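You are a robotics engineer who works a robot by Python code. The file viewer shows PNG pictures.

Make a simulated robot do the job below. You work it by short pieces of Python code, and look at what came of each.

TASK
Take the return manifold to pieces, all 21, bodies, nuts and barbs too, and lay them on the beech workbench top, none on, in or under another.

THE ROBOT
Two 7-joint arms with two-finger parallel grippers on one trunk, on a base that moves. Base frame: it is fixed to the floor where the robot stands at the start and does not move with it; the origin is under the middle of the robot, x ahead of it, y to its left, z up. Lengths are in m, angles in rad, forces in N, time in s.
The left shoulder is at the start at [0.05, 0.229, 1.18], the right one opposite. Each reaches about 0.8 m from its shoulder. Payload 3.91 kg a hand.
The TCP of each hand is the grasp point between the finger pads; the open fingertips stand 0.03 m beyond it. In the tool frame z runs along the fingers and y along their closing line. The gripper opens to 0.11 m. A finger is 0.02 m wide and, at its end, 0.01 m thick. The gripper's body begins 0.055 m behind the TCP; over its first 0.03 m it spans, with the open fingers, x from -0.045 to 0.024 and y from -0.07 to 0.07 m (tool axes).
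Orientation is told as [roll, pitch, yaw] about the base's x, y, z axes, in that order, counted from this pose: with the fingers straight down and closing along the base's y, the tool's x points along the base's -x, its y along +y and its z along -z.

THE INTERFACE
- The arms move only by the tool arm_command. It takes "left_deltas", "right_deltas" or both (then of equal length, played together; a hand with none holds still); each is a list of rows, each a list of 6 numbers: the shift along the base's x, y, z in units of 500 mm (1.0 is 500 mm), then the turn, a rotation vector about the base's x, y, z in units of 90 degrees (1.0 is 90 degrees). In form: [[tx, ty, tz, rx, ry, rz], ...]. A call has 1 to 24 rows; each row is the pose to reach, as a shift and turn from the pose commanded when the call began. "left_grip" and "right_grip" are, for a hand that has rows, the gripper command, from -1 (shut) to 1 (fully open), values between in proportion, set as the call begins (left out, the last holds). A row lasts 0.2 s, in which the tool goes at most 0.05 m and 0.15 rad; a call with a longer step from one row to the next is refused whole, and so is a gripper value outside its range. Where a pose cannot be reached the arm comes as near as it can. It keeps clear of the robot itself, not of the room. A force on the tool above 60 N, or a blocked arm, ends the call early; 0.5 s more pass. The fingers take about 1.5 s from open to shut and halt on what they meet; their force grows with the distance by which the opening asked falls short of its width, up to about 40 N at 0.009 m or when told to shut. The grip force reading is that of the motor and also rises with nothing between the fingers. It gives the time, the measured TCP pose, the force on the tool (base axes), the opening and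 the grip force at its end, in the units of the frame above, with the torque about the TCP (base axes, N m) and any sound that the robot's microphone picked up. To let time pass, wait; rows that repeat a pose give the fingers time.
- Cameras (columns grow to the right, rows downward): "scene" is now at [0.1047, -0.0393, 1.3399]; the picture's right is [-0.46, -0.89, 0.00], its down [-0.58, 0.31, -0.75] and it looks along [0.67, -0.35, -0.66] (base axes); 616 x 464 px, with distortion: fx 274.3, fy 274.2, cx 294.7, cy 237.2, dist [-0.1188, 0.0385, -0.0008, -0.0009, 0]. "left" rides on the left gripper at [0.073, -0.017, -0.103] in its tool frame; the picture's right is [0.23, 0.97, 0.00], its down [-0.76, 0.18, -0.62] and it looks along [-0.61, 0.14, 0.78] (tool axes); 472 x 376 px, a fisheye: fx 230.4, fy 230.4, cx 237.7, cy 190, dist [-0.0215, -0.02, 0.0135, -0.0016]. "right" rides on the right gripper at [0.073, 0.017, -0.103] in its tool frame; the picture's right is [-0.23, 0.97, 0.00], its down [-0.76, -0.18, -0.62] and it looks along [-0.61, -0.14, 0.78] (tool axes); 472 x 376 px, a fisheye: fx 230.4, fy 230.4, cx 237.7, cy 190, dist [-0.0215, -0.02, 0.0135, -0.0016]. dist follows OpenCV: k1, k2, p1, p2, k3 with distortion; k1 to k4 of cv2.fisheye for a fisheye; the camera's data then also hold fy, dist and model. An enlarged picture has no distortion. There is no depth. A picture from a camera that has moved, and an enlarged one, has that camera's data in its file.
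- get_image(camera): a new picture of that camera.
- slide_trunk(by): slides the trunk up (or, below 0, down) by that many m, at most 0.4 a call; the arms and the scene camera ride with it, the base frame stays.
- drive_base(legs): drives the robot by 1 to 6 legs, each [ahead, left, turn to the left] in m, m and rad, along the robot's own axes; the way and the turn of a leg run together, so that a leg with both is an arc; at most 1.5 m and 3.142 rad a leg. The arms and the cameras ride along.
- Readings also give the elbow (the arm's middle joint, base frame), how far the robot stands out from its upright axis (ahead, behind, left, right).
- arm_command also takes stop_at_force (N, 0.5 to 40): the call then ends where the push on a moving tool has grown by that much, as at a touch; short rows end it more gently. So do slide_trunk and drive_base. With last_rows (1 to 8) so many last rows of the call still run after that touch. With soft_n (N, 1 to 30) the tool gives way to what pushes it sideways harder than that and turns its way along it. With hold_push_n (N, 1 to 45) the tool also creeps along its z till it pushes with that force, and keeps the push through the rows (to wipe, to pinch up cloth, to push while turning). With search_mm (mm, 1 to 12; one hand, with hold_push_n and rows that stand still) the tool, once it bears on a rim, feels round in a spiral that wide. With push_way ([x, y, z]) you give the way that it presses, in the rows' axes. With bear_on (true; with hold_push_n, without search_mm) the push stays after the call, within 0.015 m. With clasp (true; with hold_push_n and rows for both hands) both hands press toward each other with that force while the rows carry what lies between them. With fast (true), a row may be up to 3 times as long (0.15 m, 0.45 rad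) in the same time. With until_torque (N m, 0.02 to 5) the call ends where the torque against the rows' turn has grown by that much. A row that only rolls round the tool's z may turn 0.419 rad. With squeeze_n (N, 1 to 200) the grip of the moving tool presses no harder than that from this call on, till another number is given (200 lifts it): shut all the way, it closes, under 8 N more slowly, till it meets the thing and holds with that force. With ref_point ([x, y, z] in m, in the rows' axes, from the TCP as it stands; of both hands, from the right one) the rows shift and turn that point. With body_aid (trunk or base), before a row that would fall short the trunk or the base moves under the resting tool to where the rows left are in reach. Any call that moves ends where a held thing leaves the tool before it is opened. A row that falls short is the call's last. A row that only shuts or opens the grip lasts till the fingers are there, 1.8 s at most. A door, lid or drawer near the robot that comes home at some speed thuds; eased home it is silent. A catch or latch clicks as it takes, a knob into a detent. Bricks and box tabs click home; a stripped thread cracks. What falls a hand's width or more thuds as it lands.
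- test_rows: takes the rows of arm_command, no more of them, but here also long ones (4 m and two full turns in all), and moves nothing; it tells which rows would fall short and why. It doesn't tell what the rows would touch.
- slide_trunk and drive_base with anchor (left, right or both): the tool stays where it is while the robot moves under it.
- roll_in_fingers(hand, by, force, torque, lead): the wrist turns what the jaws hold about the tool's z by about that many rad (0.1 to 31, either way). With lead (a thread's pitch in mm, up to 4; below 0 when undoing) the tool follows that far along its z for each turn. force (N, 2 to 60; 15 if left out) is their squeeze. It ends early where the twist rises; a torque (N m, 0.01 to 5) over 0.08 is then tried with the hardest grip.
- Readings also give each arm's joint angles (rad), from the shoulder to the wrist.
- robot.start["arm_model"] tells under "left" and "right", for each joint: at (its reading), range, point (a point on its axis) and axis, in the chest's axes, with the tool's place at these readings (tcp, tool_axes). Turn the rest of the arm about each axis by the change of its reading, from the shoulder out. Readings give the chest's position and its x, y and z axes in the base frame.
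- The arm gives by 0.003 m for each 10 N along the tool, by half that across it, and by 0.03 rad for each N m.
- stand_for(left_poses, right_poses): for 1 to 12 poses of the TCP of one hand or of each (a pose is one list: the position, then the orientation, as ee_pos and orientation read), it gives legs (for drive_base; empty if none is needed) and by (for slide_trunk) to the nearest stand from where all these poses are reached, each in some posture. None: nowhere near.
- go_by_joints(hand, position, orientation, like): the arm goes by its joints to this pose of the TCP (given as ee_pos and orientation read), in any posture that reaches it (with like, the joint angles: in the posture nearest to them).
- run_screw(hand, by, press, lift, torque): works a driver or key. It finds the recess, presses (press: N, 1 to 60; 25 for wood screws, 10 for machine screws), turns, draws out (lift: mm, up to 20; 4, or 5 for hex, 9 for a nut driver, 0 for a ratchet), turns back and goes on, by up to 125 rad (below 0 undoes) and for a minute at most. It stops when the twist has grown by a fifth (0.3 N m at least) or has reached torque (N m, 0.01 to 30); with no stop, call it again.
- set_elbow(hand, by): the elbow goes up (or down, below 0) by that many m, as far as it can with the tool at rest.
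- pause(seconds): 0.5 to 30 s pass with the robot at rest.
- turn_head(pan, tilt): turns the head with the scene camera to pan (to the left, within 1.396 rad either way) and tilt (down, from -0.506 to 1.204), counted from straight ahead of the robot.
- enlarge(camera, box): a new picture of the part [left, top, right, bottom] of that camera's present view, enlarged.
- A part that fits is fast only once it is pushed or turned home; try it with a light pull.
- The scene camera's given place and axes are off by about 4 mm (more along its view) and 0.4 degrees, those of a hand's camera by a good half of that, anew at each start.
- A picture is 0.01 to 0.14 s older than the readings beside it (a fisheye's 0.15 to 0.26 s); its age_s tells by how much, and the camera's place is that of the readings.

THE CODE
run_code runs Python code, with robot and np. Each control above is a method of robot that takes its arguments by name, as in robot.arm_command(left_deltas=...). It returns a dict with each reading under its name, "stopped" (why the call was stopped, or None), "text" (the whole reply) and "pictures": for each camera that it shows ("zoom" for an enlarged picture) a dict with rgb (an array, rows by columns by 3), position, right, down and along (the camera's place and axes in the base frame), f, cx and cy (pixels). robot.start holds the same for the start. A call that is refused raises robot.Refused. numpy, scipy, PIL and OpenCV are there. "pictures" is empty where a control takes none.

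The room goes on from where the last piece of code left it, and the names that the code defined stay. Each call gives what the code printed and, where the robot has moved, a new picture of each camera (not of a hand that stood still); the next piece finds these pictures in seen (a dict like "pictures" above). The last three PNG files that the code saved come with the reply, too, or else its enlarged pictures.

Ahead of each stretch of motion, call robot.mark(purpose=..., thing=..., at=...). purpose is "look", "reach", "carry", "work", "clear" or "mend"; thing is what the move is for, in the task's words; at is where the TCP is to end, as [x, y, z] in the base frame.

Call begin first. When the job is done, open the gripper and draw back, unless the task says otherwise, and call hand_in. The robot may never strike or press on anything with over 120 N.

Request:
begin()

```text
The code runs in /workdir/runs/start0.
clock: 0.0
left_ee_pos: [0.416, 0.0055, 1.1715]
left_orientation: [-0.001, -0.001, -0.001]
left_contact_force: [1.0, -0.4, 0.9]
left_ft_torque: [0.01, 0.01, -0.02]
left_gripper_width: 0.1102
left_grip_force: 0.2
left_joint angles: [1.941, 0.248, -1.456, 1.538, -1.211, 1.778, -1.791]
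left_elbow: [0.3367, 0.2867, 1.294]
right_ee_pos: [0.3711, -0.2911, 1.1211]
right_orientation: [-0.001, 0.0, 0.001]
right_contact_force: [-1.0, 0.2, 0.0]
right_ft_torque: [-0.01, -0.02, -0.02]
right_gripper_width: 0.1102
right_grip_force: 0.1
right_joint angles: [1.504, 1.121, -1.03, 2.042, -1.365, 2.011, -2.182]
right_elbow: [0.1986, -0.5008, 1.1784]
trunk travel left (down, up): [-0.4, 0.103]
robot x, y, heading: [0.0001, -0.0002, -0.0]
stands out: [0.461, 0.295, 0.345, 0.571]
chest position: [0.0002, 0.0001, 1.1796]
chest axes: [[1.0, 0.0, 0.0], [0.0, 1.0, 0.0], [0.0, 0.0, 1.0]]
head pan, tilt: [-0.482, 0.721]
at 0 s; pictures: scene, right, left
```

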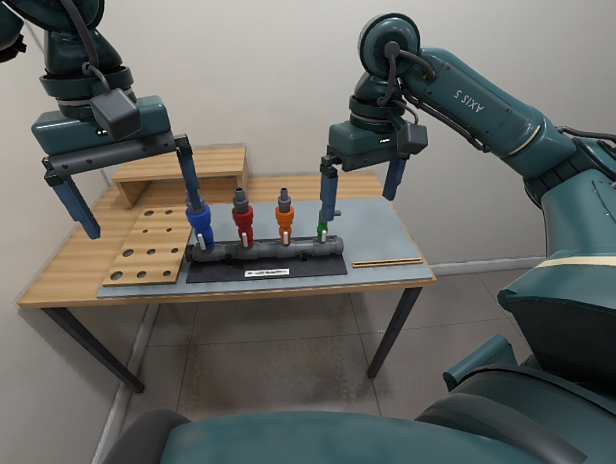

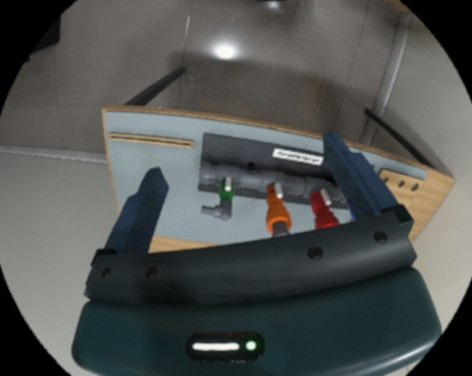

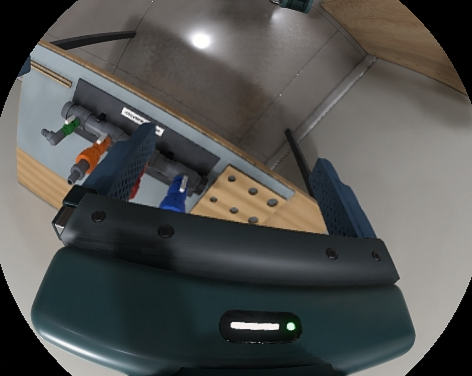

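```python
print(robot.start.keys())
print(robot.start['text'])
print(robot.start['arm_model'])
for k,v in robot.start['pictures'].items():
    print(k, {a:(b if a!='rgb' else b.shape) for a,b in v.items()})
r=robot.enlarge(camera='scene', box=[170,170,370,300])
print(r['text'])
print({a:(b if a!='rgb' else b.shape) for a,b in r['pictures']['zoom'].items()})
r2=robot.enlarge(camera='scene', box=[60,130,260,320])
r3=robot.enlarge(camera='scene', box=[280,160,460,310])
```

```text
dict_keys(['stopped', 'text', 'clock', 'left_ee_pos', 'left_orientation', 'left_contact_force', 'left_ft_torque', 'left_gripper_width', 'left_grip_force', 'left_joint angles', 'left_elbow', 'right_ee_pos', 'right_orientation', 'right_contact_force', 'right_ft_torque', 'right_gripper_width', 'right_grip_force', 'right_joint angles', 'right_elbow', 'trunk travel left (down, up)', 'robot x, y, heading', 'stands out', 'chest position', 'chest axes', 'head pan, tilt', 'pictures', 'arm_model'])
clock: 0.0
left_ee_pos: [0.416, 0.0055, 1.1715]
left_orientation: [-0.001, -0.001, -0.001]
left_contact_force: [1.0, -0.4, 0.9]
left_ft_torque: [0.01, 0.01, -0.02]
left_gripper_width: 0.1102
left_grip_force: 0.2
left_joint angles: [1.941, 0.248, -1.456, 1.538, -1.211, 1.778, -1.791]
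left_elbow: [0.3367, 0.2867, 1.294]
right_ee_pos: [0.3711, -0.2911, 1.1211]
right_orientation: [-0.001, 0.0, 0.001]
right_contact_force: [-1.0, 0.2, 0.0]
right_ft_torque: [-0.01, -0.02, -0.02]
right_gripper_width: 0.1102
right_grip_force: 0.1
right_joint angles: [1.504, 1.121, -1.03, 2.042, -1.365, 2.011, -2.182]
right_elbow: [0.1986, -0.5008, 1.1784]
trunk travel left (down, up): [-0.4, 0.103]
robot x, y, heading: [0.0001, -0.0002, -0.0]
stands out: [0.461, 0.295, 0.345, 0.571]
chest position: [0.0002, 0.0001, 1.1796]
chest axes: [[1.0, 0.0, 0.0], [0.0, 1.0, 0.0], [0.0, 0.0, 1.0]]
head pan, tilt: [-0.482, 0.721]
{'left': {'at': [1.94063, 0.24766, -1.45491, 1.53781, -1.21126, 1.77901, -1.79158], 'range': [[-1.15192, 2.96706], [-0.40143, 2.56563], [-2.56563, 2.56563], [0.03491, 2.51327], [-2.86234, 2.86234], [-2.00713, 2.00713], [-3.00197, 3.00197]], 'point': [[0.05, 0.1646, 0.0], [0.05, 0.229, 0.0], [0.1341, 0.2518, 0.0326], [0.3339, 0.2858, 0.1126], [0.3725, 0.1997, 0.1393], [0.4164, 0.005, 0.1816], [0.4164, 0.005, 0.1266]], 'axis': [[0.0, -1.0, 0.0], [-0.3615, 0.0, 0.9324], [-0.9039, -0.2452, -0.3504], [0.3855, -0.1122, -0.9159], [-0.2151, 0.9543, -0.2074], [0.9756, 0.2198, -0.0005], [0.0003, 0.0007, 1.0]], 'slides': [False, False, False, False, False, False, False], 'tcp': [0.4163, 0.0049, -0.0084], 'tool_axes': [[-1.0, -0.0008, 0.0003], [-0.0008, 1.0, -0.0007], [-0.0003, -0.0007, -1.0]]}, 'right': {'at': [1.50482, 1.12068, -1.03027, 2.04204, -1.36537, 2.00992, -2.18184], 'range': [[-1.15192, 2.96706], [-0.40143, 2.56563], [-2.56563, 2.56563], [0.03491, 2.51327], [-2.86234, 2.86234], [-2.00713, 2.00713], [-3.00197, 3.00197]], 'point': [[0.05, -0.1646, 0.0], [0.05, -0.229, 0.0], [0.0904, -0.3127, -0.0027], [0.2007, -0.5006, 0.0004], [0.2656, -0.4422, 0.0449], [0.3716,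 -0.2909, 0.1316], [0.3716, -0.2909, 0.0766]], 'axis': [[0.0, -1.0, 0.0], [-0.066, 0.0, -0.9978], [0.4342, -0.9004, -0.0287], [-0.4058, -0.2239, 0.8861], [0.5194, 0.7412, 0.4252], [-0.819, 0.5738, 0.0002], [-0.0002, 0.0001, -1.0]], 'slides': [False, False, False, False, False, False, False], 'tcp': [0.3715, -0.2909, -0.0584], 'tool_axes': [[-1.0, 0.0001, 0.0002], [0.0001, 1.0, 0.0001], [-0.0002, 0.0001, -1.0]]}}
scene {'position': array([ 0.1047, -0.0393,  1.3399]), 'right': array([-0.4632, -0.8863,  0.    ]), 'down': array([-0.5849,  0.3057, -0.7513]), 'along': array([ 0.6659, -0.348 , -0.6599]), 'f': 274.3, 'cx': 294.7, 'cy': 237.2, 'fy': 274.2, 'dist': array([-0.1188,  0.0385, -0.0008, -0.0009,  0.    ]), 'model': 'radial', 'age_s': 0.045, 'rgb': (464, 616, 3)}
right {'position': array([ 0.2977, -0.2743,  1.2234]), 'right': array([ 0.2278,  0.9737, -0.0012]), 'down': array([ 0.7621, -0.1776,  0.6227]), 'along': array([ 0.6061, -0.1428, -0.7825]), 'f': 230.4, 'cx': 237.7, 'cy': 190.0, 'fy': 230.4, 'dist': array([-0.0215, -0.02  ,  0.0135, -0.0016]), 'model': 'fisheye', 'age_s': 0.179, 'rgb': (376, 472, 3)}
left {'position': array([ 0.3437, -0.0136,  1.2751]), 'right': array([-2.296e-01,  9.733e-01, -6.000e-04]), 'down': array([0.7621, 0.1801, 0.6218]), 'along': array([ 0.6053,  0.1423, -0.7832]), 'f': 230.4, 'cx': 237.7, 'cy': 190.0, 'fy': 230.4, 'dist': array([-0.0215, -0.02  ,  0.0135, -0.0016]), 'model': 'fisheye', 'age_s': 0.228, 'rgb': (376, 472, 3)}
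3.00 times; it has an f, cx and cy of its own
{'position': array([ 0.1047, -0.0393,  1.3399]), 'right': array([-0.4632, -0.8863,  0.    ]), 'down': array([-0.5849,  0.3057, -0.7513]), 'along': array([ 0.6659, -0.348 , -0.6599]), 'f': 824.2, 'cx': 385.8, 'cy': 237.5, 'age_s': 0.045, 'rgb': (462, 616, 3)}
at 0 s; pictures: 002_zoom.png, 003_zoom.png, 004_zoom.png
```

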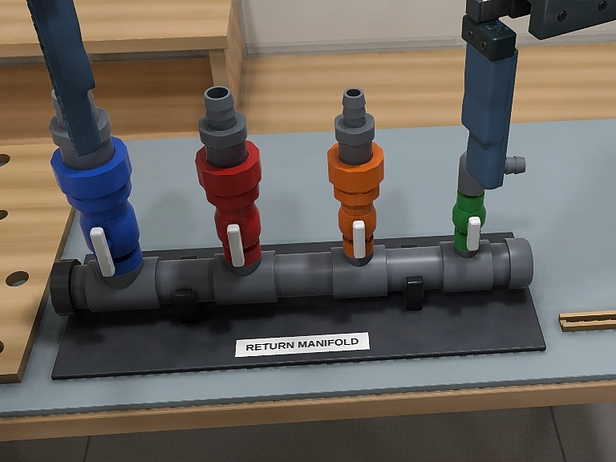

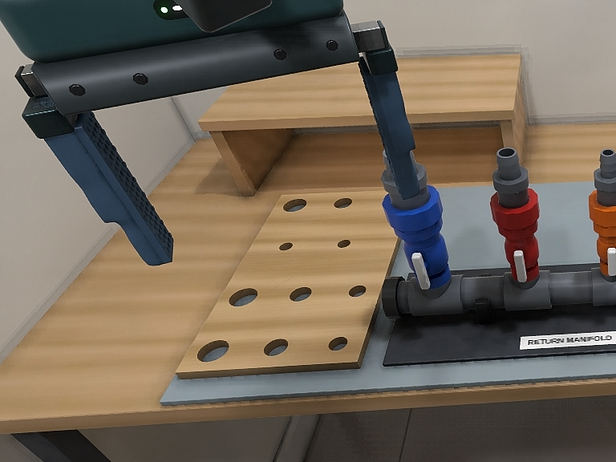

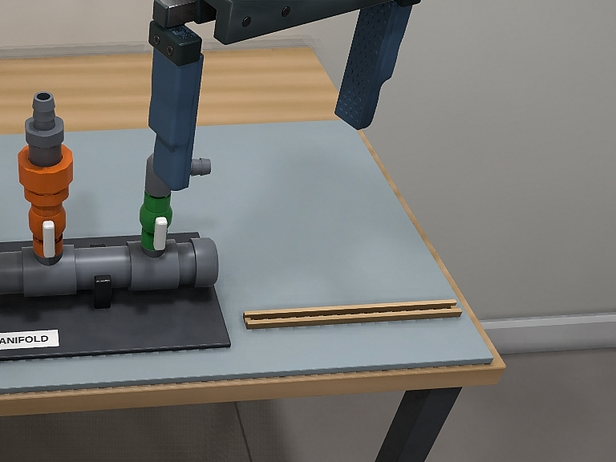

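```python
r=robot.enlarge(camera='scene', box=[178,185,278,270])
r2=robot.enlarge(camera='scene', box=[258,180,358,270])
r3=robot.enlarge(camera='right', box=[185,130,345,250])
```

```text
at 0 s; pictures: 005_zoom.png, 006_zoom.png, 007_zoom.png
```

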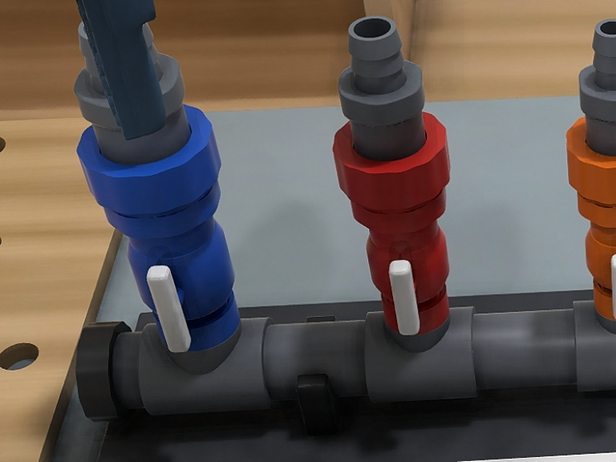

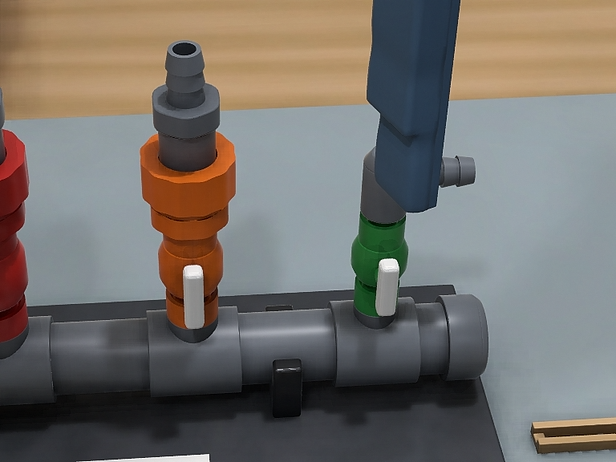

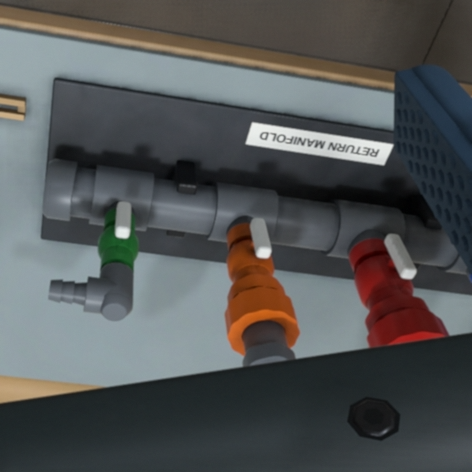

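```python
import cv2, numpy as np
from PIL import Image, ImageDraw
from scipy.spatial.transform import Rotation as Rot
np.set_printoptions(precision=4, suppress=True, linewidth=150)
def Kof(p): return np.array([[p['f'],0,p['cx']],[0,p.get('fy',p['f']),p['cy']],[0,0,1.]])
def Rc(p): return np.array([p['right'],p['down'],p['along']]).T
def ray(p,u,v):
    pts=np.array([[[u,v]]],float)
    if p.get('model')=='fisheye':
        n=cv2.fisheye.undistortPoints(pts,Kof(p),np.array(p['dist']))[0,0]
    elif 'dist' in p and p['dist'] is not None:
        n=cv2.undistortPointsIter(pts,Kof(p),np.array(p['dist']),None,None,(3,100,1e-9))[0,0]
    else:
        n=np.array([(u-p['cx'])/p['f'],(v-p['cy'])/p['f']])
    d=Rc(p)@np.array([n[0],n[1],1.]); return np.array(p['position']),d/np.linalg.norm(d)
def proj(p,X):
    X=np.atleast_2d(np.array(X,float)); c=(X-p['position'])@Rc(p)
    if p.get('model')=='fisheye':
        r=np.hypot(c[:,0],c[:,1]); th=np.arctan2(r,c[:,2]); k=p['dist']
        td=th*(1+k[0]*th**2+k[1]*th**4+k[2]*th**6+k[3]*th**8)
        s=td/np.maximum(r,1e-9); x=c[:,0]*s; y=c[:,1]*s
    else:
        x=c[:,0]/c[:,2]; y=c[:,1]/c[:,2]
        if 'dist' in p and p['dist'] is not None:
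            k1,k2,p1,p2,k3=p['dist']; r2=x*x+y*y; f=1+k1*r2+k2*r2*r2+k3*r2**3
            x,y=x*f+2*p1*x*y+p2*(r2+2*x*x), y*f+p1*(r2+2*y*y)+2*p2*x*y
    return np.stack([p['f']*x+p['cx'],p.get('fy',p['f'])*y+p['cy']],1)
def tri(*obs):
    A=np.zeros((3,3));b=np.zeros(3);rs=[]
    for p,u,v in obs:
        o,d=ray(p,u,v);M=np.eye(3)-np.outer(d,d);A+=M;b+=M@o;rs.append((o,M))
    X=np.linalg.solve(A,b); return X,[round(float(np.linalg.norm(M@(X-o))),4) for o,M in rs]
def onz(p,u,v,z):
    o,d=ray(p,u,v); return o+d*(z-o[2])/d[2]
P0=robot.start['pictures']
S,R_,L_=P0['scene'],P0['right'],P0['left']
zA=r['pictures']['zoom'];zB=r2['pictures']['zoom'];zR=r3['pictures']['zoom']
print('table FR corner',tri((S,436,278),(R_,103,108)))
print('table FL corner',tri((S,17,302),(L_,376,57)))
print('plate FR',tri((S,347,274),(zR,55,79)))
print('green handle top',tri((zB,388,263),(zR,123,232)))
print('orange handle top',tri((zB,193,269),(zR,263,252)))
print('red handle top',tri((zA,400,265),(zR,408,272)))
print('barb tip',tri((zB,473,171),(zR,50,291)))
zl=robot.enlarge(camera='left', box=[20,80,220,230])['pictures']['zoom']
```

```text
table FR corner (array([ 0.3453, -0.6008,  0.7741]), [0.0026, 0.0026])
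table FL corner (array([0.3209, 0.0906, 1.1502]), [0.0221, 0.0221])
plate FR (array([ 0.4769, -0.3923,  0.7744]), [0.0026, 0.0026])
green handle top (array([ 0.5434, -0.3508,  0.8941]), [0.0021, 0.0021])
orange handle top (array([ 0.5795, -0.261 ,  0.8979]), [0.0015, 0.0015])
red handle top (array([ 0.6167, -0.1657,  0.9025]), [0.001, 0.001])
barb tip (array([ 0.5497, -0.4003,  0.9311]), [0.0035, 0.0035])
at 0 s; pictures: 008_zoom.png
```

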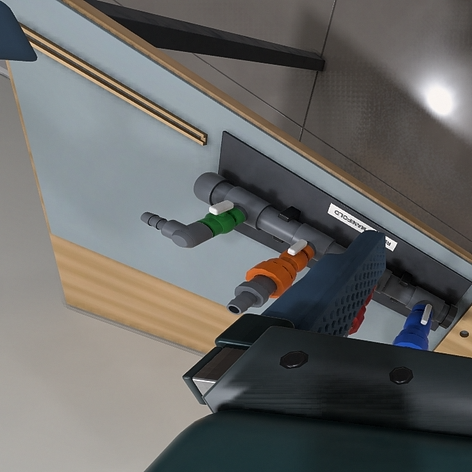

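```python
print('plate FR',tri((S,347,274),(zR,55,79),(zl,224,131)))
print('green handle',tri((zB,388,263),(zR,123,232),(zl,212,211)))
print('barb green tip',tri((zB,473,171),(zR,50,291),(zl,142,216)))
print('orange barb top',tri((zB,184,50),(zl,233,309)))
print('table BR',tri((S,375.5,173),(zl,67,304)))
def topdown(p,z,x0,x1,y0,y1,res=0.0015):
    # picture: up = +x, right = -y
    xs=np.arange(x1,x0,-res); ys=np.arange(y1,y0,-res)
    XX,YY=np.meshgrid(xs,ys,indexing='ij')
    P=np.stack([XX.ravel(),YY.ravel(),np.full(XX.size,z)],1)
    uv=proj(p,P).reshape(len(xs),len(ys),2).astype(np.float32)
    im=cv2.remap(p['rgb'],uv[...,0],uv[...,1],cv2.INTER_CUBIC)
    for x in np.arange(np.ceil(x0*10)/10,x1,0.1):
        i=int((x1-x)/res); cv2.line(im,(0,i),(12,i),(255,255,0),1); cv2.putText(im,'%.1f'%x,(14,i+4),0,0.4,(255,255,0))
    for y in np.arange(np.ceil(y0*10)/10,y1,0.1):
        j=int((y1-y)/res); cv2.line(im,(j,0),(j,12),(255,255,0),1); cv2.putText(im,'%.1f'%y,(j-10,24),0,0.4,(255,255,0))
    return im
Image.fromarray(topdown(S,0.77,0.2,1.5,-0.8,0.6)).save('td.png')
for n,uv in dict(FR=(436,278),FL=(17,302),BR=(375.5,173),matFL=(96,297),matFR=(433,276),matBR=(389,198)).items(): print(n,onz(S,*uv,0.77))
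```

```text
plate FR (array([ 0.4754, -0.3913,  0.7753]), [0.0022, 0.0033, 0.0019])
green handle (array([ 0.5466, -0.352 ,  0.8895]), [0.0025, 0.0023, 0.0017])
barb green tip (array([ 0.5519, -0.4015,  0.9284]), [0.0034, 0.0037, 0.001])
orange barb top (array([ 0.6137, -0.276 ,  0.9967]), [0.0012, 0.0012])
table BR (array([ 0.9557, -0.9156,  0.7222]), [0.003, 0.003])
FR [ 0.346  -0.6077  0.77  ]
FL [0.7891 0.4364 0.77  ]
BR [ 0.894  -0.8524  0.77  ]
matFL [0.71   0.2375 0.77  ]
matFR [ 0.3553 -0.6058  0.77  ]
matBR [ 0.714  -0.7661  0.77  ]
at 0 s; pictures: td.png
```

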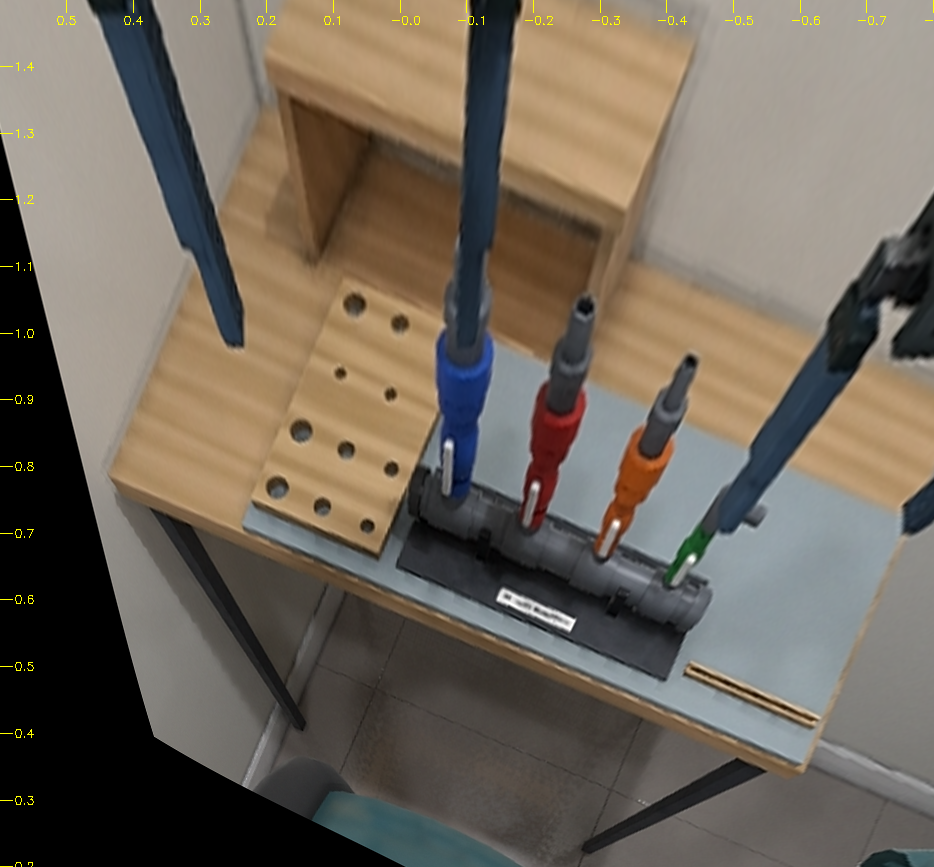

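```python
TH=-0.401; O=np.array([0.346,-0.608,0.]); 
RT=Rot.from_euler('z',TH).as_matrix()
def W(u,v,z): return O+RT@np.array([u,v,z])
def T(X): return RT.T@(np.array(X)-O)
for n,X in dict(ob=[0.6137,-0.276,0.9967],gh=[0.5466,-0.352,0.8895],oh=[0.5795,-0.261,0.8979],rh=[0.6167,-0.1657,0.9025],gb=[0.5519,-0.4015,0.9284],pl=[0.4754,-0.3913,0.7753],robot=[0,0,0]).items(): print(n,T(X))
def topdownT(p,z,u0,u1,v0,v1,res=0.0015,step=0.1):
    us=np.arange(u1,u0,-res); vs=np.arange(v1,v0,-res)
    UU,VV=np.meshgrid(us,vs,indexing='ij')
    P=np.stack([UU.ravel(),VV.ravel(),np.full(UU.size,z)],1)@RT.T+O
    uv=proj(p,P).reshape(len(us),len(vs),2).astype(np.float32)
    im=cv2.remap(p['rgb'],uv[...,0],uv[...,1],cv2.INTER_CUBIC)
    for x in np.arange(np.ceil(u0/step)*step,u1,step):
        i=int((u1-x)/res); cv2.line(im,(0,i),(12,i),(255,255,0),1); cv2.putText(im,'%.2f'%x,(14,i+4),0,0.4,(255,255,0))
    for y in np.arange(np.ceil(v0/step)*step,v1,step):
        j=int((v1-y)/res); cv2.line(im,(j,0),(j,12),(255,255,0),1); cv2.putText(im,'%.2f'%y,(j-10,24),0,0.4,(255,255,0))
    return im
Image.fromarray(topdownT(S,0.77,-0.1,0.75,-0.1,1.25)).save('td.png')
for u in (0.3,0.4,0.45,0.5,0.55):
    res=robot.stand_for(right_poses=[list(W(u,0.3,0.80))+[0,0,TH], list(W(0.12,0.41,1.02))+[0,0,TH]])
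    print(u,res['text'] if isinstance(res,dict) else res)
print(res)
```

```text
ob [0.1169 0.4102 0.9967]
gh [0.0848 0.314  0.8895]
oh [0.0795 0.4106 0.8979]
rh [0.0766 0.5129 0.9025]
gb [0.109  0.2705 0.9284]
pl [0.0345 0.25   0.7753]
robot [-0.5559  0.4247  0.    ]
0.3 legs: [[0.3, 0.0, 0.0]]
by: 0.0
0.4 legs: [[0.375, -0.075, 0.0]]
by: -0.1
0.45 legs: [[0.375, -0.075, 0.0]]
by: -0.2
0.5 legs: [[0.3, -0.15, 0.0], [0.0, 0.0, 0.524]]
by: -0.2
0.55 legs: [[0.3, -0.225, 0.0], [0.0, 0.0, 0.524]]
by: -0.3
{'stopped': None, 'text': 'legs: [[0.3, -0.225, 0.0], [0.0, 0.0, 0.524]]\nby: -0.3', 'legs': [[0.3, -0.225, 0.0], [0.0, 0.0, 0.524]], 'by': -0.3, 'pictures': {}}
at 0 s; pictures: scene, td.png
```

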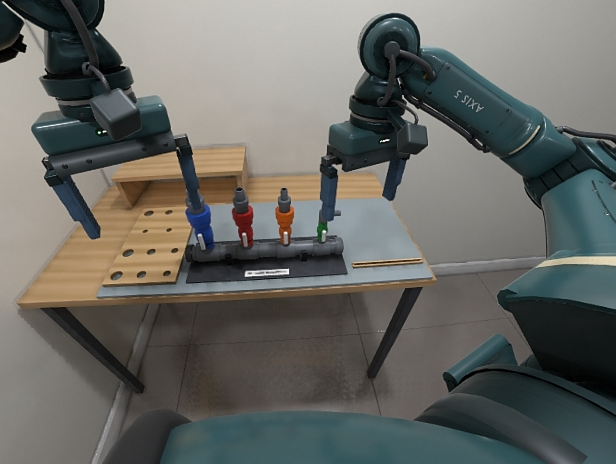

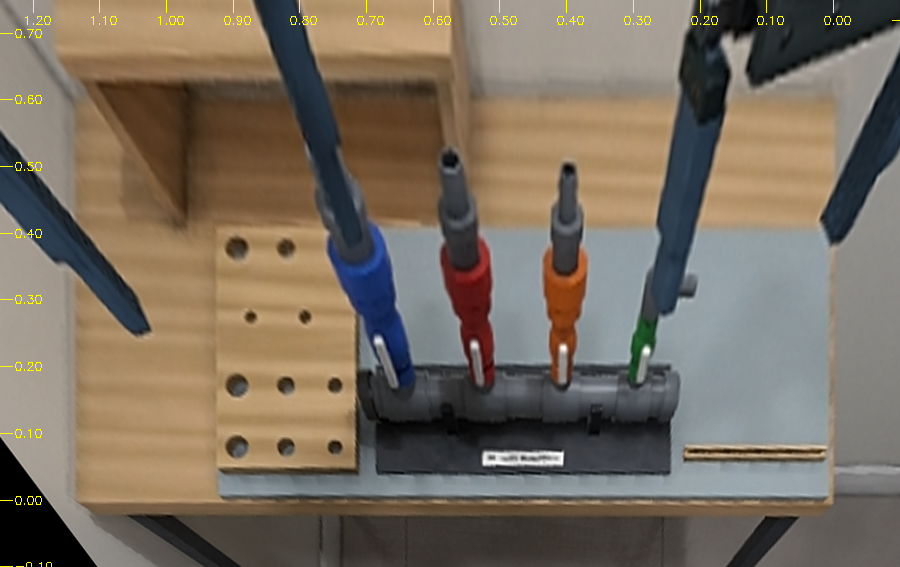

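```python
def standT(res):
    if res.get('legs') is None: return None
    x=y=h=0
    for a,l,t in res['legs']:
        x+=a*np.cos(h)-l*np.sin(h); y+=a*np.sin(h)+l*np.cos(h); h+=t
    return T([x,y,0])[:2], round(h-TH,3), res['by']
for u in (0.55,0.6,0.65,0.7,0.8):
  for z in (0.82,1.0):
    res=robot.stand_for(right_poses=[list(W(u,0.3,z))+[0,0,TH]])
    print(u,z,standT(res))
for u in (0.4,0.45,0.5,0.55,0.6):
    res=robot.stand_for(right_poses=[list(W(u,0.25,0.82))+[0,0,TH]],left_poses=[list(W(u,0.7,0.82))+[0,0,TH]])
    print('both',u,standT(res))
```

```text
0.55 0.82 (array([-0.1919,  0.3347]), 0.925, -0.3)
0.55 1.0 (array([-0.2211,  0.4037]), 0.925, -0.1)
0.6 0.82 (array([-0.1919,  0.3347]), 1.448, -0.3)
0.6 1.0 (array([ 0.239 , -0.2973]), 1.972, 0.0)
0.65 0.82 (array([ 0.239 , -0.2973]), 1.972, -0.1)
0.65 1.0 (array([ 0.239 , -0.2973]), 1.972, 0.0)
0.7 0.82 (array([ 0.239 , -0.2973]), 1.972, -0.1)
0.7 1.0 (array([ 0.239 , -0.2973]), 1.972, 0.0)
0.8 0.82 None
0.8 1.0 None
both 0.4 (array([-0.1521,  0.433 ]), 0.139, -0.1)
both 0.45 None
both 0.5 None
both 0.55 None
both 0.6 None
at 0 s; pictures: scene
```

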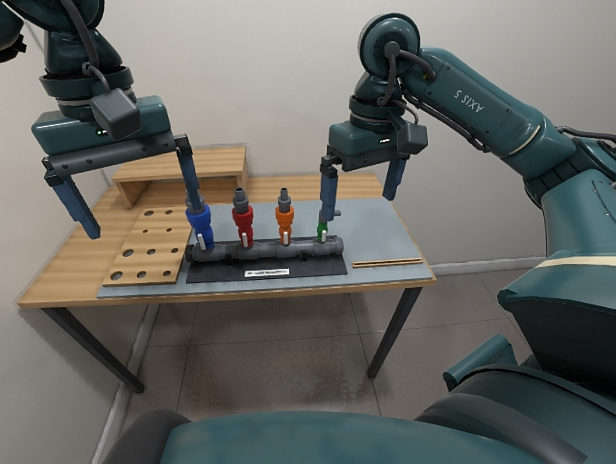

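```python
from scipy.optimize import least_squares
AM=robot.start['arm_model']
def fk(side,q):
    m=AM[side]; R=np.eye(3); t=np.zeros(3); pts=[]
    for i in range(7):
        a=np.array(m['axis'][i]); a=a/np.linalg.norm(a); p=np.array(m['point'][i])
        pts.append(R@p+t)
        Ri=Rot.from_rotvec(a*(q[i]-m['at'][i])).as_matrix()
        t=R@(p-Ri@p)+t; R=R@Ri
    return R@np.array(m['tcp'])+t, R@np.array(m['tool_axes']).T, pts
R0=np.diag([-1.,1,-1])
def ori2R(o): return Rot.from_euler('xyz',o).as_matrix()@R0
def R2ori(R): return Rot.from_matrix(R@R0).as_euler('xyz')
def ik(side,p,R,q0=None,free7=False,n=1):
    m=AM[side]; lo,hi=np.array(m['range']).T; best=None
    rng=np.random.default_rng(0)
    for k in range(n):
        qs=np.array(m['at'] if q0 is None else q0) if k==0 else rng.uniform(lo,hi)
        def f(q):
            pp,RR,_=fk(side,q)
            e=Rot.from_matrix(RR@R.T).as_rotvec() if not free7 else RR[:,2]-R[:,2]
            return np.r_[pp-p,0.2*e,0.0005*(q-qs)]
        s=least_squares(f,np.clip(qs,lo+0.031,hi-0.031),bounds=(lo+0.03,hi-0.03),max_nfev=60)
        e=np.linalg.norm(f(s.x)[:6])
        if best is None or e<best[0]: best=(e,s.x)
        if e<1e-3: break
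    return best
for s in ('left','right'):
    p,R,pts=fk(s,AM[s]['at']); print(s,np.linalg.norm(pts[3]-pts[1]),np.linalg.norm(pts[5]-pts[3]))
    for q4 in (0.035,0.2,0.4,0.6,2.5):
        q=list(AM[s]['at']); q[3]=q4; _,_,pts=fk(s,q); print('  ',q4,np.linalg.norm(pts[5]-pts[1]))
def chestT(bu,bv,h,cz):
    Rh=Rot.from_euler('z',h).as_matrix()
    return lambda u,v,z: Rh.T@(np.array([u-bu,v-bv,z-cz]))
for (bu,bv,h,cz) in [(-0.17,0.45,0.4,1.10),(-0.17,0.50,0.3,1.10),(-0.17,0.45,0.4,1.18)]:
    C=chestT(bu,bv,h,cz); print(bu,bv,h,cz)
    for side,ps in (('right',[(0.117,v,z) for v in (0.31,0.41,0.51,0.61) for z in (0.9,1.1)]+[(u,v,0.82) for u in (0.45,0.5,0.55) for v in (0.06,0.28,0.48)]),('left',[(0.117,v,z) for v in (0.41,0.51,0.61) for z in (0.9,1.1)]+[(u,v,0.82) for u in (0.05,0.2,0.3) for v in (0.97,1.05)])):
        print(side,[(p,round(ik(side,C(*p),R0,free7=True)[0],3)) for p in ps if ik(side,C(*p),R0,free7=True)[0]>0.002])
```

```text
left 0.3106512675010356 0.3006923510832958
   0.035 0.610640882246232
   0.2 0.6109790129666288
   0.4 0.6058202676359823
   0.6 0.5946100367071158
   2.5 0.23049082705298116
right 0.3106078073712894 0.3006565149801348
   0.035 0.6105576051681689
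   0.2 0.6109027241878335
   0.4 0.6057531383510684
   0.6 0.5945527351849438
   2.5 0.23053961655481436
-0.17 0.45 0.4 1.1
right [((0.117, 0.31, 0.9), np.float64(0.054)), ((0.117, 0.41, 0.9), np.float64(0.015)), ((0.55, 0.06, 0.82), np.float64(0.009)), ((0.55, 0.48, 0.82), np.float64(0.015))]
left [((0.3, 1.05, 0.82), np.float64(0.02))]
-0.17 0.5 0.3 1.1
right [((0.117, 0.31, 0.9), np.float64(0.046)), ((0.117, 0.41, 0.9), np.float64(0.021)), ((0.55, 0.06, 0.82), np.float64(0.032)), ((0.55, 0.48, 0.82), np.float64(0.02))]
left []
-0.17 0.45 0.4 1.18
right [((0.117, 0.31, 0.9), np.float64(0.039)), ((0.117, 0.31, 1.1), np.float64(0.032)), ((0.117, 0.41, 0.9), np.float64(0.002)), ((0.55, 0.06, 0.82), np.float64(0.022)), ((0.55, 0.48, 0.82), np.float64(0.027))]
left [((0.3, 1.05, 0.82), np.float64(0.032))]
at 0 s; pictures: none, as the robot has not moved
```

```python
ST=dict(robot.start)
def pose(side): return np.array(ST[side+'_ee_pos']), ori2R(ST[side+'_orientation'])
def row(p0,Ra,p,Rb):
    return list((np.array(p)-p0)/0.5)+list(Rot.from_matrix(Rb@Ra.T).as_rotvec()/(np.pi/2))
def Rz(a): return Rot.from_euler('z',a).as_matrix()
def emul(side,stand,pts,yaw):
    bu,bv,h,cz=stand; C=chestT(bu,bv,h,cz); p0,Ra=pose(side)
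    rows=[row(p0,Ra,C(*p)+np.array([0,0,1.1796]),Rz(yaw-h)@R0) for p in pts]
    return robot.test_rows(**{side+'_deltas':rows})
st=(-0.17,0.42,0.2,1.10)
res=emul('right',st,[(0.117,0.41,1.1),(0.117,0.41,0.9),(0.117,0.51,1.1),(0.117,0.51,0.9),(0.117,0.51,1.1),(0.3,0.4,1.05),(0.45,0.45,0.82),(0.5,0.35,0.82),(0.5,0.05,0.82),(0.3,0.2,1.0),(0.117,0.31,1.0),(0.117,0.31,0.9)],0.0)
print(res)
res=emul('left',st,[(0.117,0.61,1.12),(0.117,0.61,0.9),(0.117,0.51,1.1),(0.117,0.31,1.0),(0.117,0.31,0.9),(0.117,0.8,1.05),(0.05,0.97,0.82),(0.05,1.05,0.82),(0.2,1.05,0.82),(0.3,0.97,0.82)],0.0)
print(res)
```

```text
{'stopped': None, 'text': 'right hand would fall short: row 3, 4, 5, 6, 7, 8, 9, 10, 11, 12 (row 3: the arm would meet the other arm; short by 0.122 m and 0.0 rad; the last pose is in reach with the trunk moved by 0.05 m; with body_aid the robot looks for a place from which the rows are in reach)', 'right hand would fall short': 'row 3, 4, 5, 6, 7, 8, 9, 10, 11, 12 (row 3: the arm would meet the other arm; short by 0.122 m and 0.0 rad; the last pose is in reach with the trunk moved by 0.05 m; with body_aid the robot looks for a place from which the rows are in reach)', 'pictures': {}}
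{'stopped': None, 'text': 'left hand would fall short: row 7, 8, 9, 10 (row 7: joint 7 at its end (1 is at the shoulder); short by 0.057 m and 0.0 rad; another posture of the arm reaches the last pose; with body_aid the robot looks for a place from which the rows are in reach)', 'left hand would fall short': 'row 7, 8, 9, 10 (row 7: joint 7 at its end (1 is at the shoulder); short by 0.057 m and 0.0 rad; another posture of the arm reaches the last pose; with body_aid the robot looks for a place from which the rows are in reach)', 'pictures': {}}
at 0 s; pictures: scene
```

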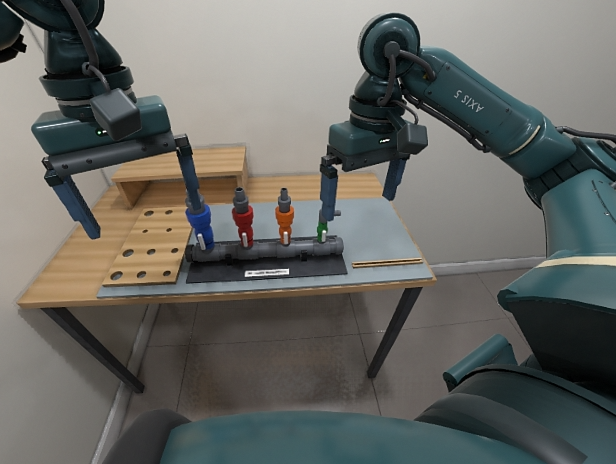

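```python
Z0={}
for n,box in dict(br=[175,178,275,275],og=[260,178,360,275]).items():
    Z0[n]=robot.enlarge(camera='scene', box=box)['pictures']['zoom']
def circ(c,r,n=48,ax='z'):
    a=np.linspace(0,2*np.pi,n)
    if ax=='z': loc=np.stack([r*np.cos(a),r*np.sin(a),0*a],1)
    elif ax=='v': loc=np.stack([r*np.cos(a),0*a,r*np.sin(a)],1)
    else: loc=np.stack([0*a,r*np.cos(a),r*np.sin(a)],1)
    return (loc+np.array(c))@RT.T+O
def frontT(p,u,v0,v1,z0,z1,res=0.0003,step=0.01):
    zs=np.arange(z1,z0,-res); vs=np.arange(v1,v0,-res)
    ZZ,VV=np.meshgrid(zs,vs,indexing='ij')
    P=np.stack([np.full(ZZ.size,u),VV.ravel(),ZZ.ravel()],1)@RT.T+O
    uv=proj(p,P).reshape(len(zs),len(vs),2).astype(np.float32)
    im=cv2.remap(p['rgb'],uv[...,0],uv[...,1],cv2.INTER_CUBIC)
    for x in np.arange(np.ceil(z0/step)*step,z1,step):
        i=int((z1-x)/res); cv2.line(im,(0,i),(12,i),(255,255,0),1); cv2.putText(im,'%.2f'%x,(14,i+4),0,0.4,(255,255,0))
    for y in np.arange(np.ceil(v0/step)*step,v1,step):
        j=int((v1-y)/res); cv2.line(im,(j,0),(j,12),(255,255,0),1); cv2.putText(im,'%d'%round(y*100),(j-8,24),0,0.4,(255,255,0))
    return im
Image.fromarray(frontT(Z0['br'],0.117,0.46,0.71,0.77,1.06)).save('f1.png')
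Image.fromarray(frontT(Z0['og'],0.117,0.23,0.47,0.77,1.06)).save('f2.png')
```

```text
at 0 s; pictures: f1.png, f2.png
```

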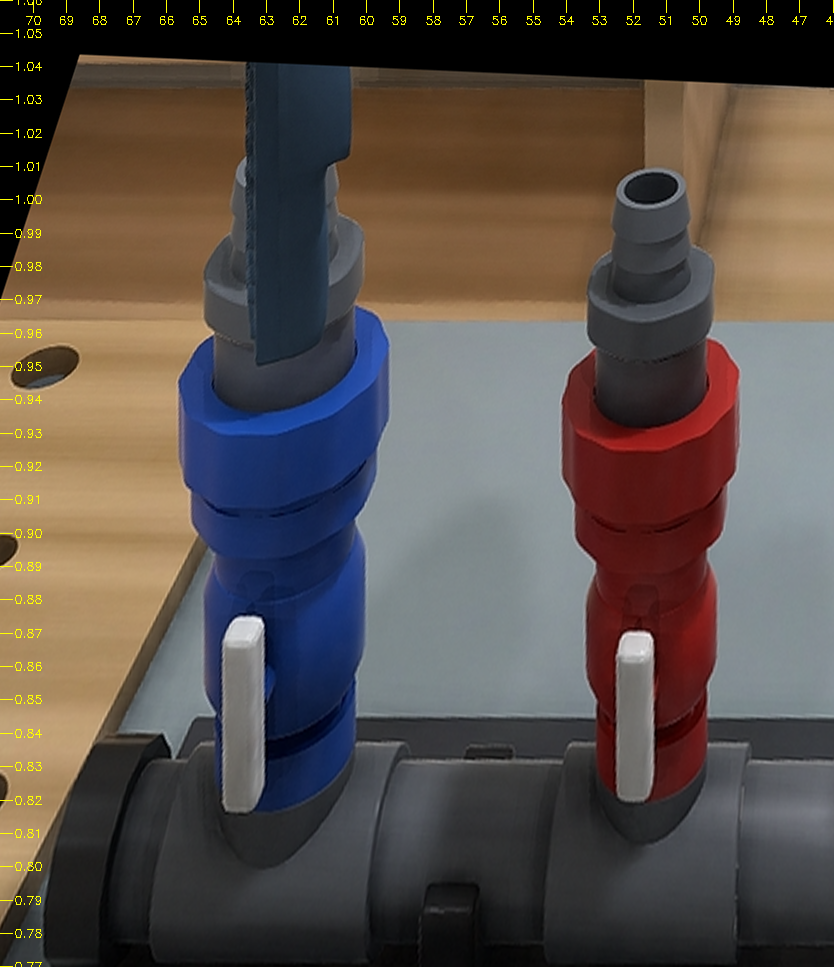

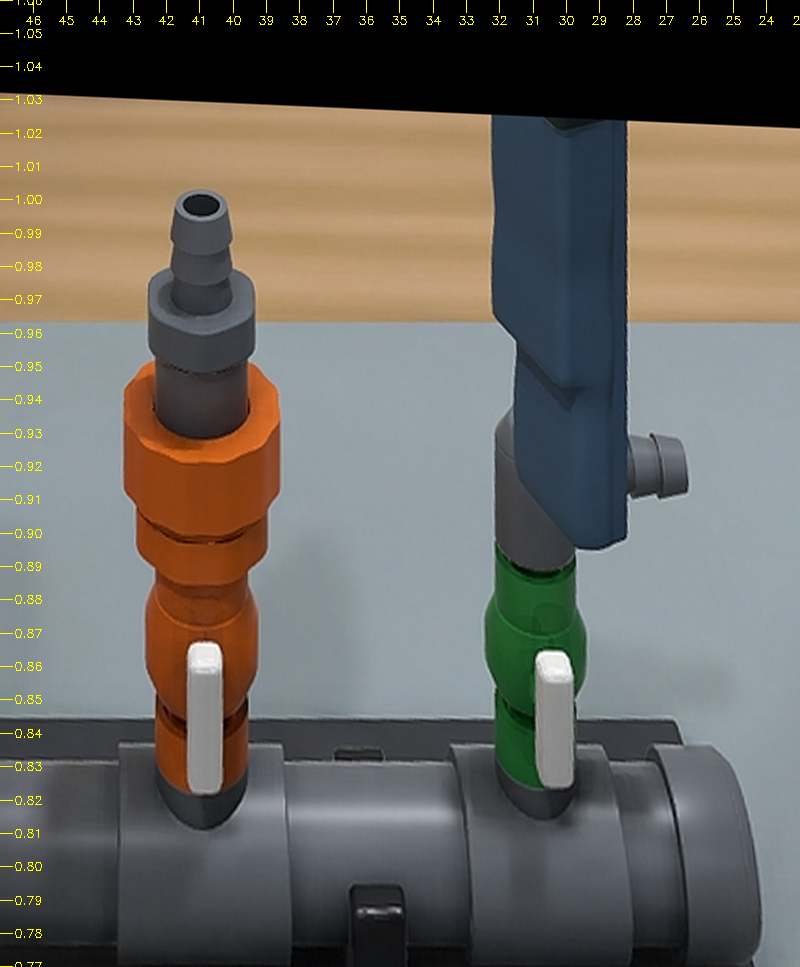

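```python
def emul2(stand,lp,rp):
    bu,bv,h,cz=stand; C=chestT(bu,bv,h,cz); n=max(len(lp),len(rp)); kw={}
    for side,pts in (('left',lp),('right',rp)):
        pts=list(pts)+[pts[-1]]*(n-len(pts)); p0,Ra=pose(side)
        kw[side+'_deltas']=[row(p0,Ra,C(*p[:3])+np.array([0,0,1.1796]),Rz(p[3]-h)@R0) for p in pts]
    return robot.test_rows(**kw)['text']
Y=-1.57
for st in [(-0.17,0.42,0.2,1.10),(-0.17,0.42,0.2,1.14),(-0.17,0.42,0.2,1.18),(-0.18,0.42,0.3,1.14),(-0.16,0.42,0.1,1.12)]:
    print(st)
    print('  ',emul2(st,[(0.15,0.85,1.1,1.0)],[(0.2,0.2,1.1,Y),(0.117,0.41,1.08,Y),(0.117,0.41,0.88,Y),(0.117,0.51,0.88,Y),(0.117,0.51,1.08,Y),(0.3,0.4,1.05,Y),(0.445,0.48,0.81,Y),(0.505,0.35,0.81,Y),(0.505,0.05,0.81,Y),(0.3,0.2,1.0,Y),(0.117,0.31,1.0,Y),(0.117,0.31,0.88,Y)]))
    print('  ',emul2(st,[(0.117,0.62,1.1,-Y),(0.117,0.62,0.88,-Y),(0.117,0.51,1.08,-Y),(0.117,0.31,1.0,-Y),(0.117,0.31,0.88,-Y),(0.117,0.8,1.05,-Y),(0.05,0.97,0.81,-Y),(0.05,1.05,0.81,-Y),(0.2,1.05,0.81,-Y),(0.3,0.97,0.81,-Y)],[(0.3,0.05,1.05,Y)]))
```

```text
(-0.17, 0.42, 0.2, 1.1)
   right hand would fall short: row 12 (row 12: joint 4 at its end (1 is at the shoulder); short by 0.089 m and 0.0 rad; the last pose is in reach with the trunk moved by 0.05 m; with body_aid the robot looks for a place from which the rows are in reach)
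   every row is in reach
(-0.17, 0.42, 0.2, 1.14)
   right hand would fall short: row 8, 9, 12 (row 8: the arm is stretched; short by 0.013 m and 0.0 rad; another posture of the arm reaches the last pose; with body_aid the robot looks for a place from which the rows are in reach)
   every row is in reach
(-0.17, 0.42, 0.2, 1.18)
   right hand would fall short: row 7, 8, 9, 11, 12 (row 7: the arm is stretched; short by 0.007 m and 0.0 rad; another posture of the arm reaches the last pose; with body_aid the robot looks for a place from which the rows are in reach)
   every row is in reach
(-0.18, 0.42, 0.3, 1.14)
   right hand would fall short: row 11, 12 (row 11: joint 4 at its end (1 is at the shoulder); short by 0.03 m and 0.0 rad; the last pose is in reach with the trunk moved by 0.05 m; with body_aid the robot looks for a place from which the rows are in reach)
   every row is in reach
(-0.16, 0.42, 0.1, 1.12)
   right hand would fall short: row 7, 8, 9 (row 7: the arm is stretched; short by 0.005 m and 0.0 rad; another posture of the arm reaches the last pose; with body_aid the robot looks for a place from which the rows are in reach)
   every row is in reach
at 0 s; pictures: scene
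```

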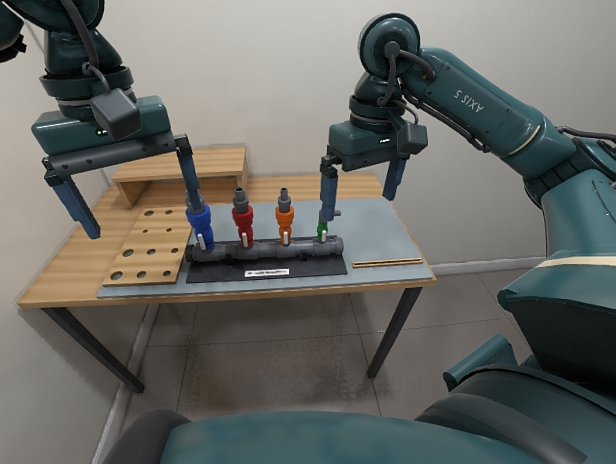

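```python
def upd(r):
    for k,v in r.items():
        if k not in('pictures','text'): ST[k]=v
    return r
def show(r,sides=('left','right')):
    print('stopped:',r.get('stopped'),'clock',r.get('clock'))
    for s in sides:
        print(' ',s,'T',T(r[s+'_ee_pos']),'ori',np.array(r[s+'_orientation'])-[0,0,TH],'w',r[s+'_gripper_width'],'gf',r[s+'_grip_force'],'F',r[s+'_contact_force'],'Tq',r[s+'_ft_torque'],'q',r[s+'_joint angles'],'elbowT',T(r[s+'_elbow']))
    extra=[l for l in r['text'].split('\n') if not l.startswith(('left_','right_','clock','trunk travel','robot x','stands out','chest','head pan'))]
    if extra: print('  ',extra)
tgt=W(-0.17,0.41,0)[:2]; th=TH+0.22
V=np.array([[np.sin(th),-(1-np.cos(th))],[1-np.cos(th),np.sin(th)]])/th
al=np.linalg.solve(V,tgt); print(tgt,th,al)
robot.mark(purpose='reach',thing='return manifold',at=list(W(0.25,0.21,1.04)))
r=upd(robot.drive_base(legs=[[float(al[0]),float(al[1]),float(th)]])); show(r); print(r['robot x, y, heading'],T(list(r['robot x, y, heading'][:2])+[0]))
if not r['stopped']:
    r=upd(robot.slide_trunk(by=-0.08)); show(r)
    r=upd(robot.turn_head(pan=0.0,tilt=1.0)); print(r['text'])
```

```text
[ 0.3495 -0.1642] -0.18100000000000002 [ 0.3634 -0.1321]
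stopped: stopped in leg 1: the robot was blocked (the scanner: something stands in the base's way); the commanded pose is now the measured one clock 6.8
  left T [0.1939 0.5184 1.1728] ori [0.001 0.001 0.24 ] w 0.1102 gf 0.0 F [-0.5, 0.2, -0.6] Tq [-0.02, -0.01, 0.02] q [1.941, 0.248, -1.456, 1.538, -1.211, 1.778, -1.791] elbowT [0.0481 0.7704 1.2947]
  right T [0.2213 0.2205 1.1218] ori [-0.002 -0.001  0.242] w 0.1102 gf 0.0 F [-0.5, -1.3, -0.4] Tq [0.03, 0.03, -0.03] q [1.504, 1.121, -1.03, 2.042, -1.365, 2.011, -2.182] elbowT [ 0.1035 -0.0229  1.1781]
   ['stops so far: 1', "stopped in leg 1: the robot was blocked (the scanner: something stands in the base's way); the commanded pose is now the measured one"]
[0.3161, -0.1457, -0.158] [-0.208  0.414  0.   ]
at 7 s; pictures: scene, right, left
```

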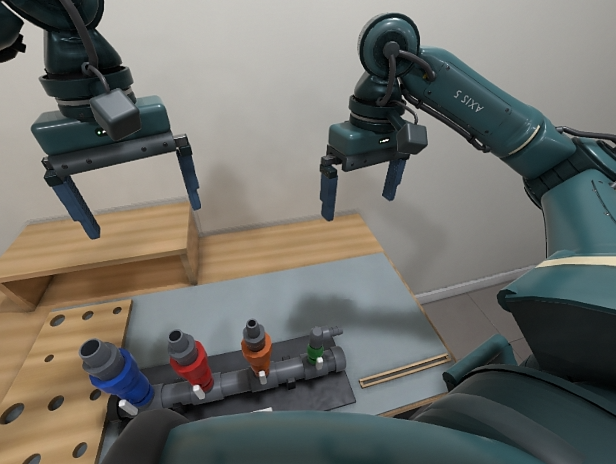

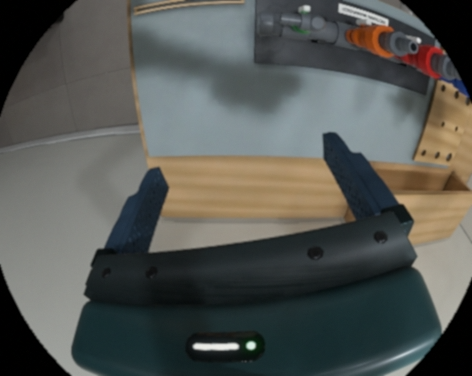

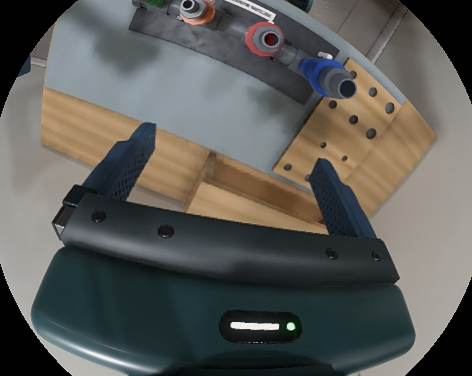

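```python
P1=dict(seen)
print('leg R bottom',T(onz(S,372,377,0)),'leg L bottom',T(onz(S,139,392,0)))
print('leg R top',T(onz(S,412,289,0.70)),'leg L top',T(onz(S,53,309,0.70)))
print(ST['stands out'])
z1=robot.enlarge(camera='scene', box=[70,310,220,430])['pictures']['zoom']
z2=robot.enlarge(camera='scene', box=[225,300,365,410])['pictures']['zoom']
z3=robot.enlarge(camera='left', box=[230,10,380,130])['pictures']['zoom']
```

```text
leg R bottom [0.0312 0.018  0.    ] leg L bottom [0.0362 1.123  0.    ]
leg R top [0.021  0.0417 0.7   ] leg L top [0.0231 1.0935 0.7   ]
[0.461, 0.295, 0.345, 0.571]
at 7 s; pictures: 049_zoom.png, 050_zoom.png, 051_zoom.png
```

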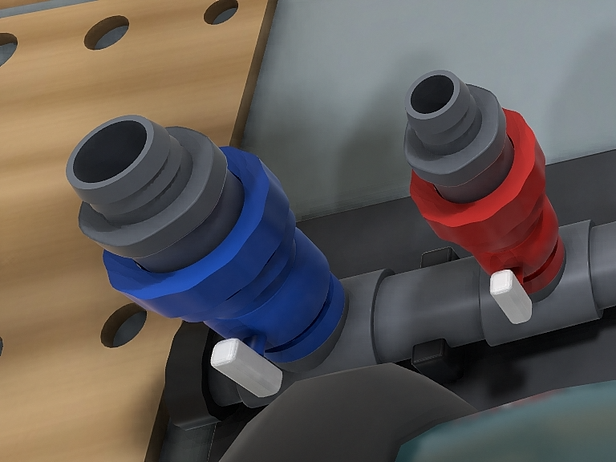

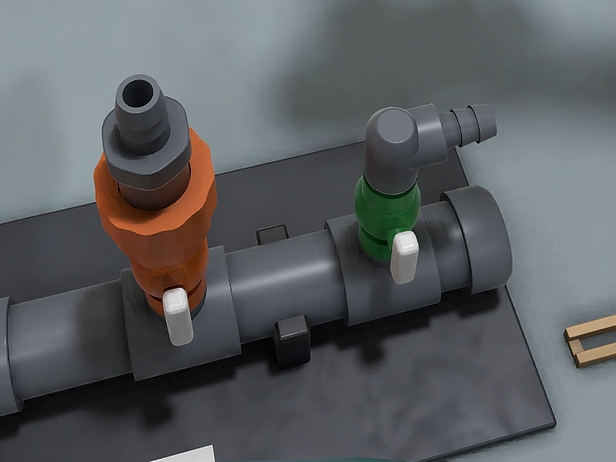

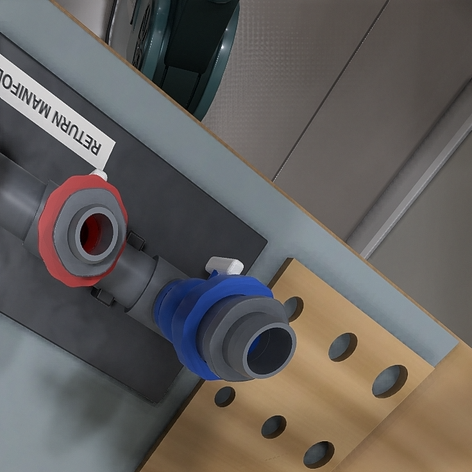

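```python
for z in (0.0,0.15,0.3): print(z,T(onz(z3,237,20,z)),T(onz(z3,200,120,z)),T(onz(z3,110,40,z)))
print('blue top',[T(x) if i==0 else x for i,x in enumerate(tri((z1,109,153),(z3,271,351)))])
print('red top',[T(x) if i==0 else x for i,x in enumerate(tri((z1,432,94),(z3,97,234),(zA,372,28)))])
print('orange top',[T(x) if i==0 else x for i,x in enumerate(tri((z2,137,94),(zB,184,50),(zl,233,309)))])
z4=robot.enlarge(camera='left', box=[110,0,330,150])['pictures']['zoom']
z5=robot.enlarge(camera='right', box=[240,0,472,150])['pictures']['zoom']
```

```text
0.0 [-0.3248  0.7037  0.    ] [-0.1946  0.7304 -0.    ] [-0.1992  0.5093  0.    ]
0.15 [-0.2717  0.6778  0.15  ] [-0.1569  0.7014  0.15  ] [-0.1609  0.5063  0.15  ]
0.3 [-0.2186  0.6519  0.3   ] [-0.1191  0.6724  0.3   ] [-0.1225  0.5033  0.3   ]
blue top [array([0.1108, 0.6226, 1.018 ]), [0.0017, 0.0017]]
red top [array([0.1117, 0.5152, 1.0077]), [0.0016, 0.0025, 0.0017]]
orange top [array([0.1159, 0.4107, 0.9975]), [0.0008, 0.0014, 0.0011]]
at 7 s; pictures: 052_zoom.png, 053_zoom.png
```

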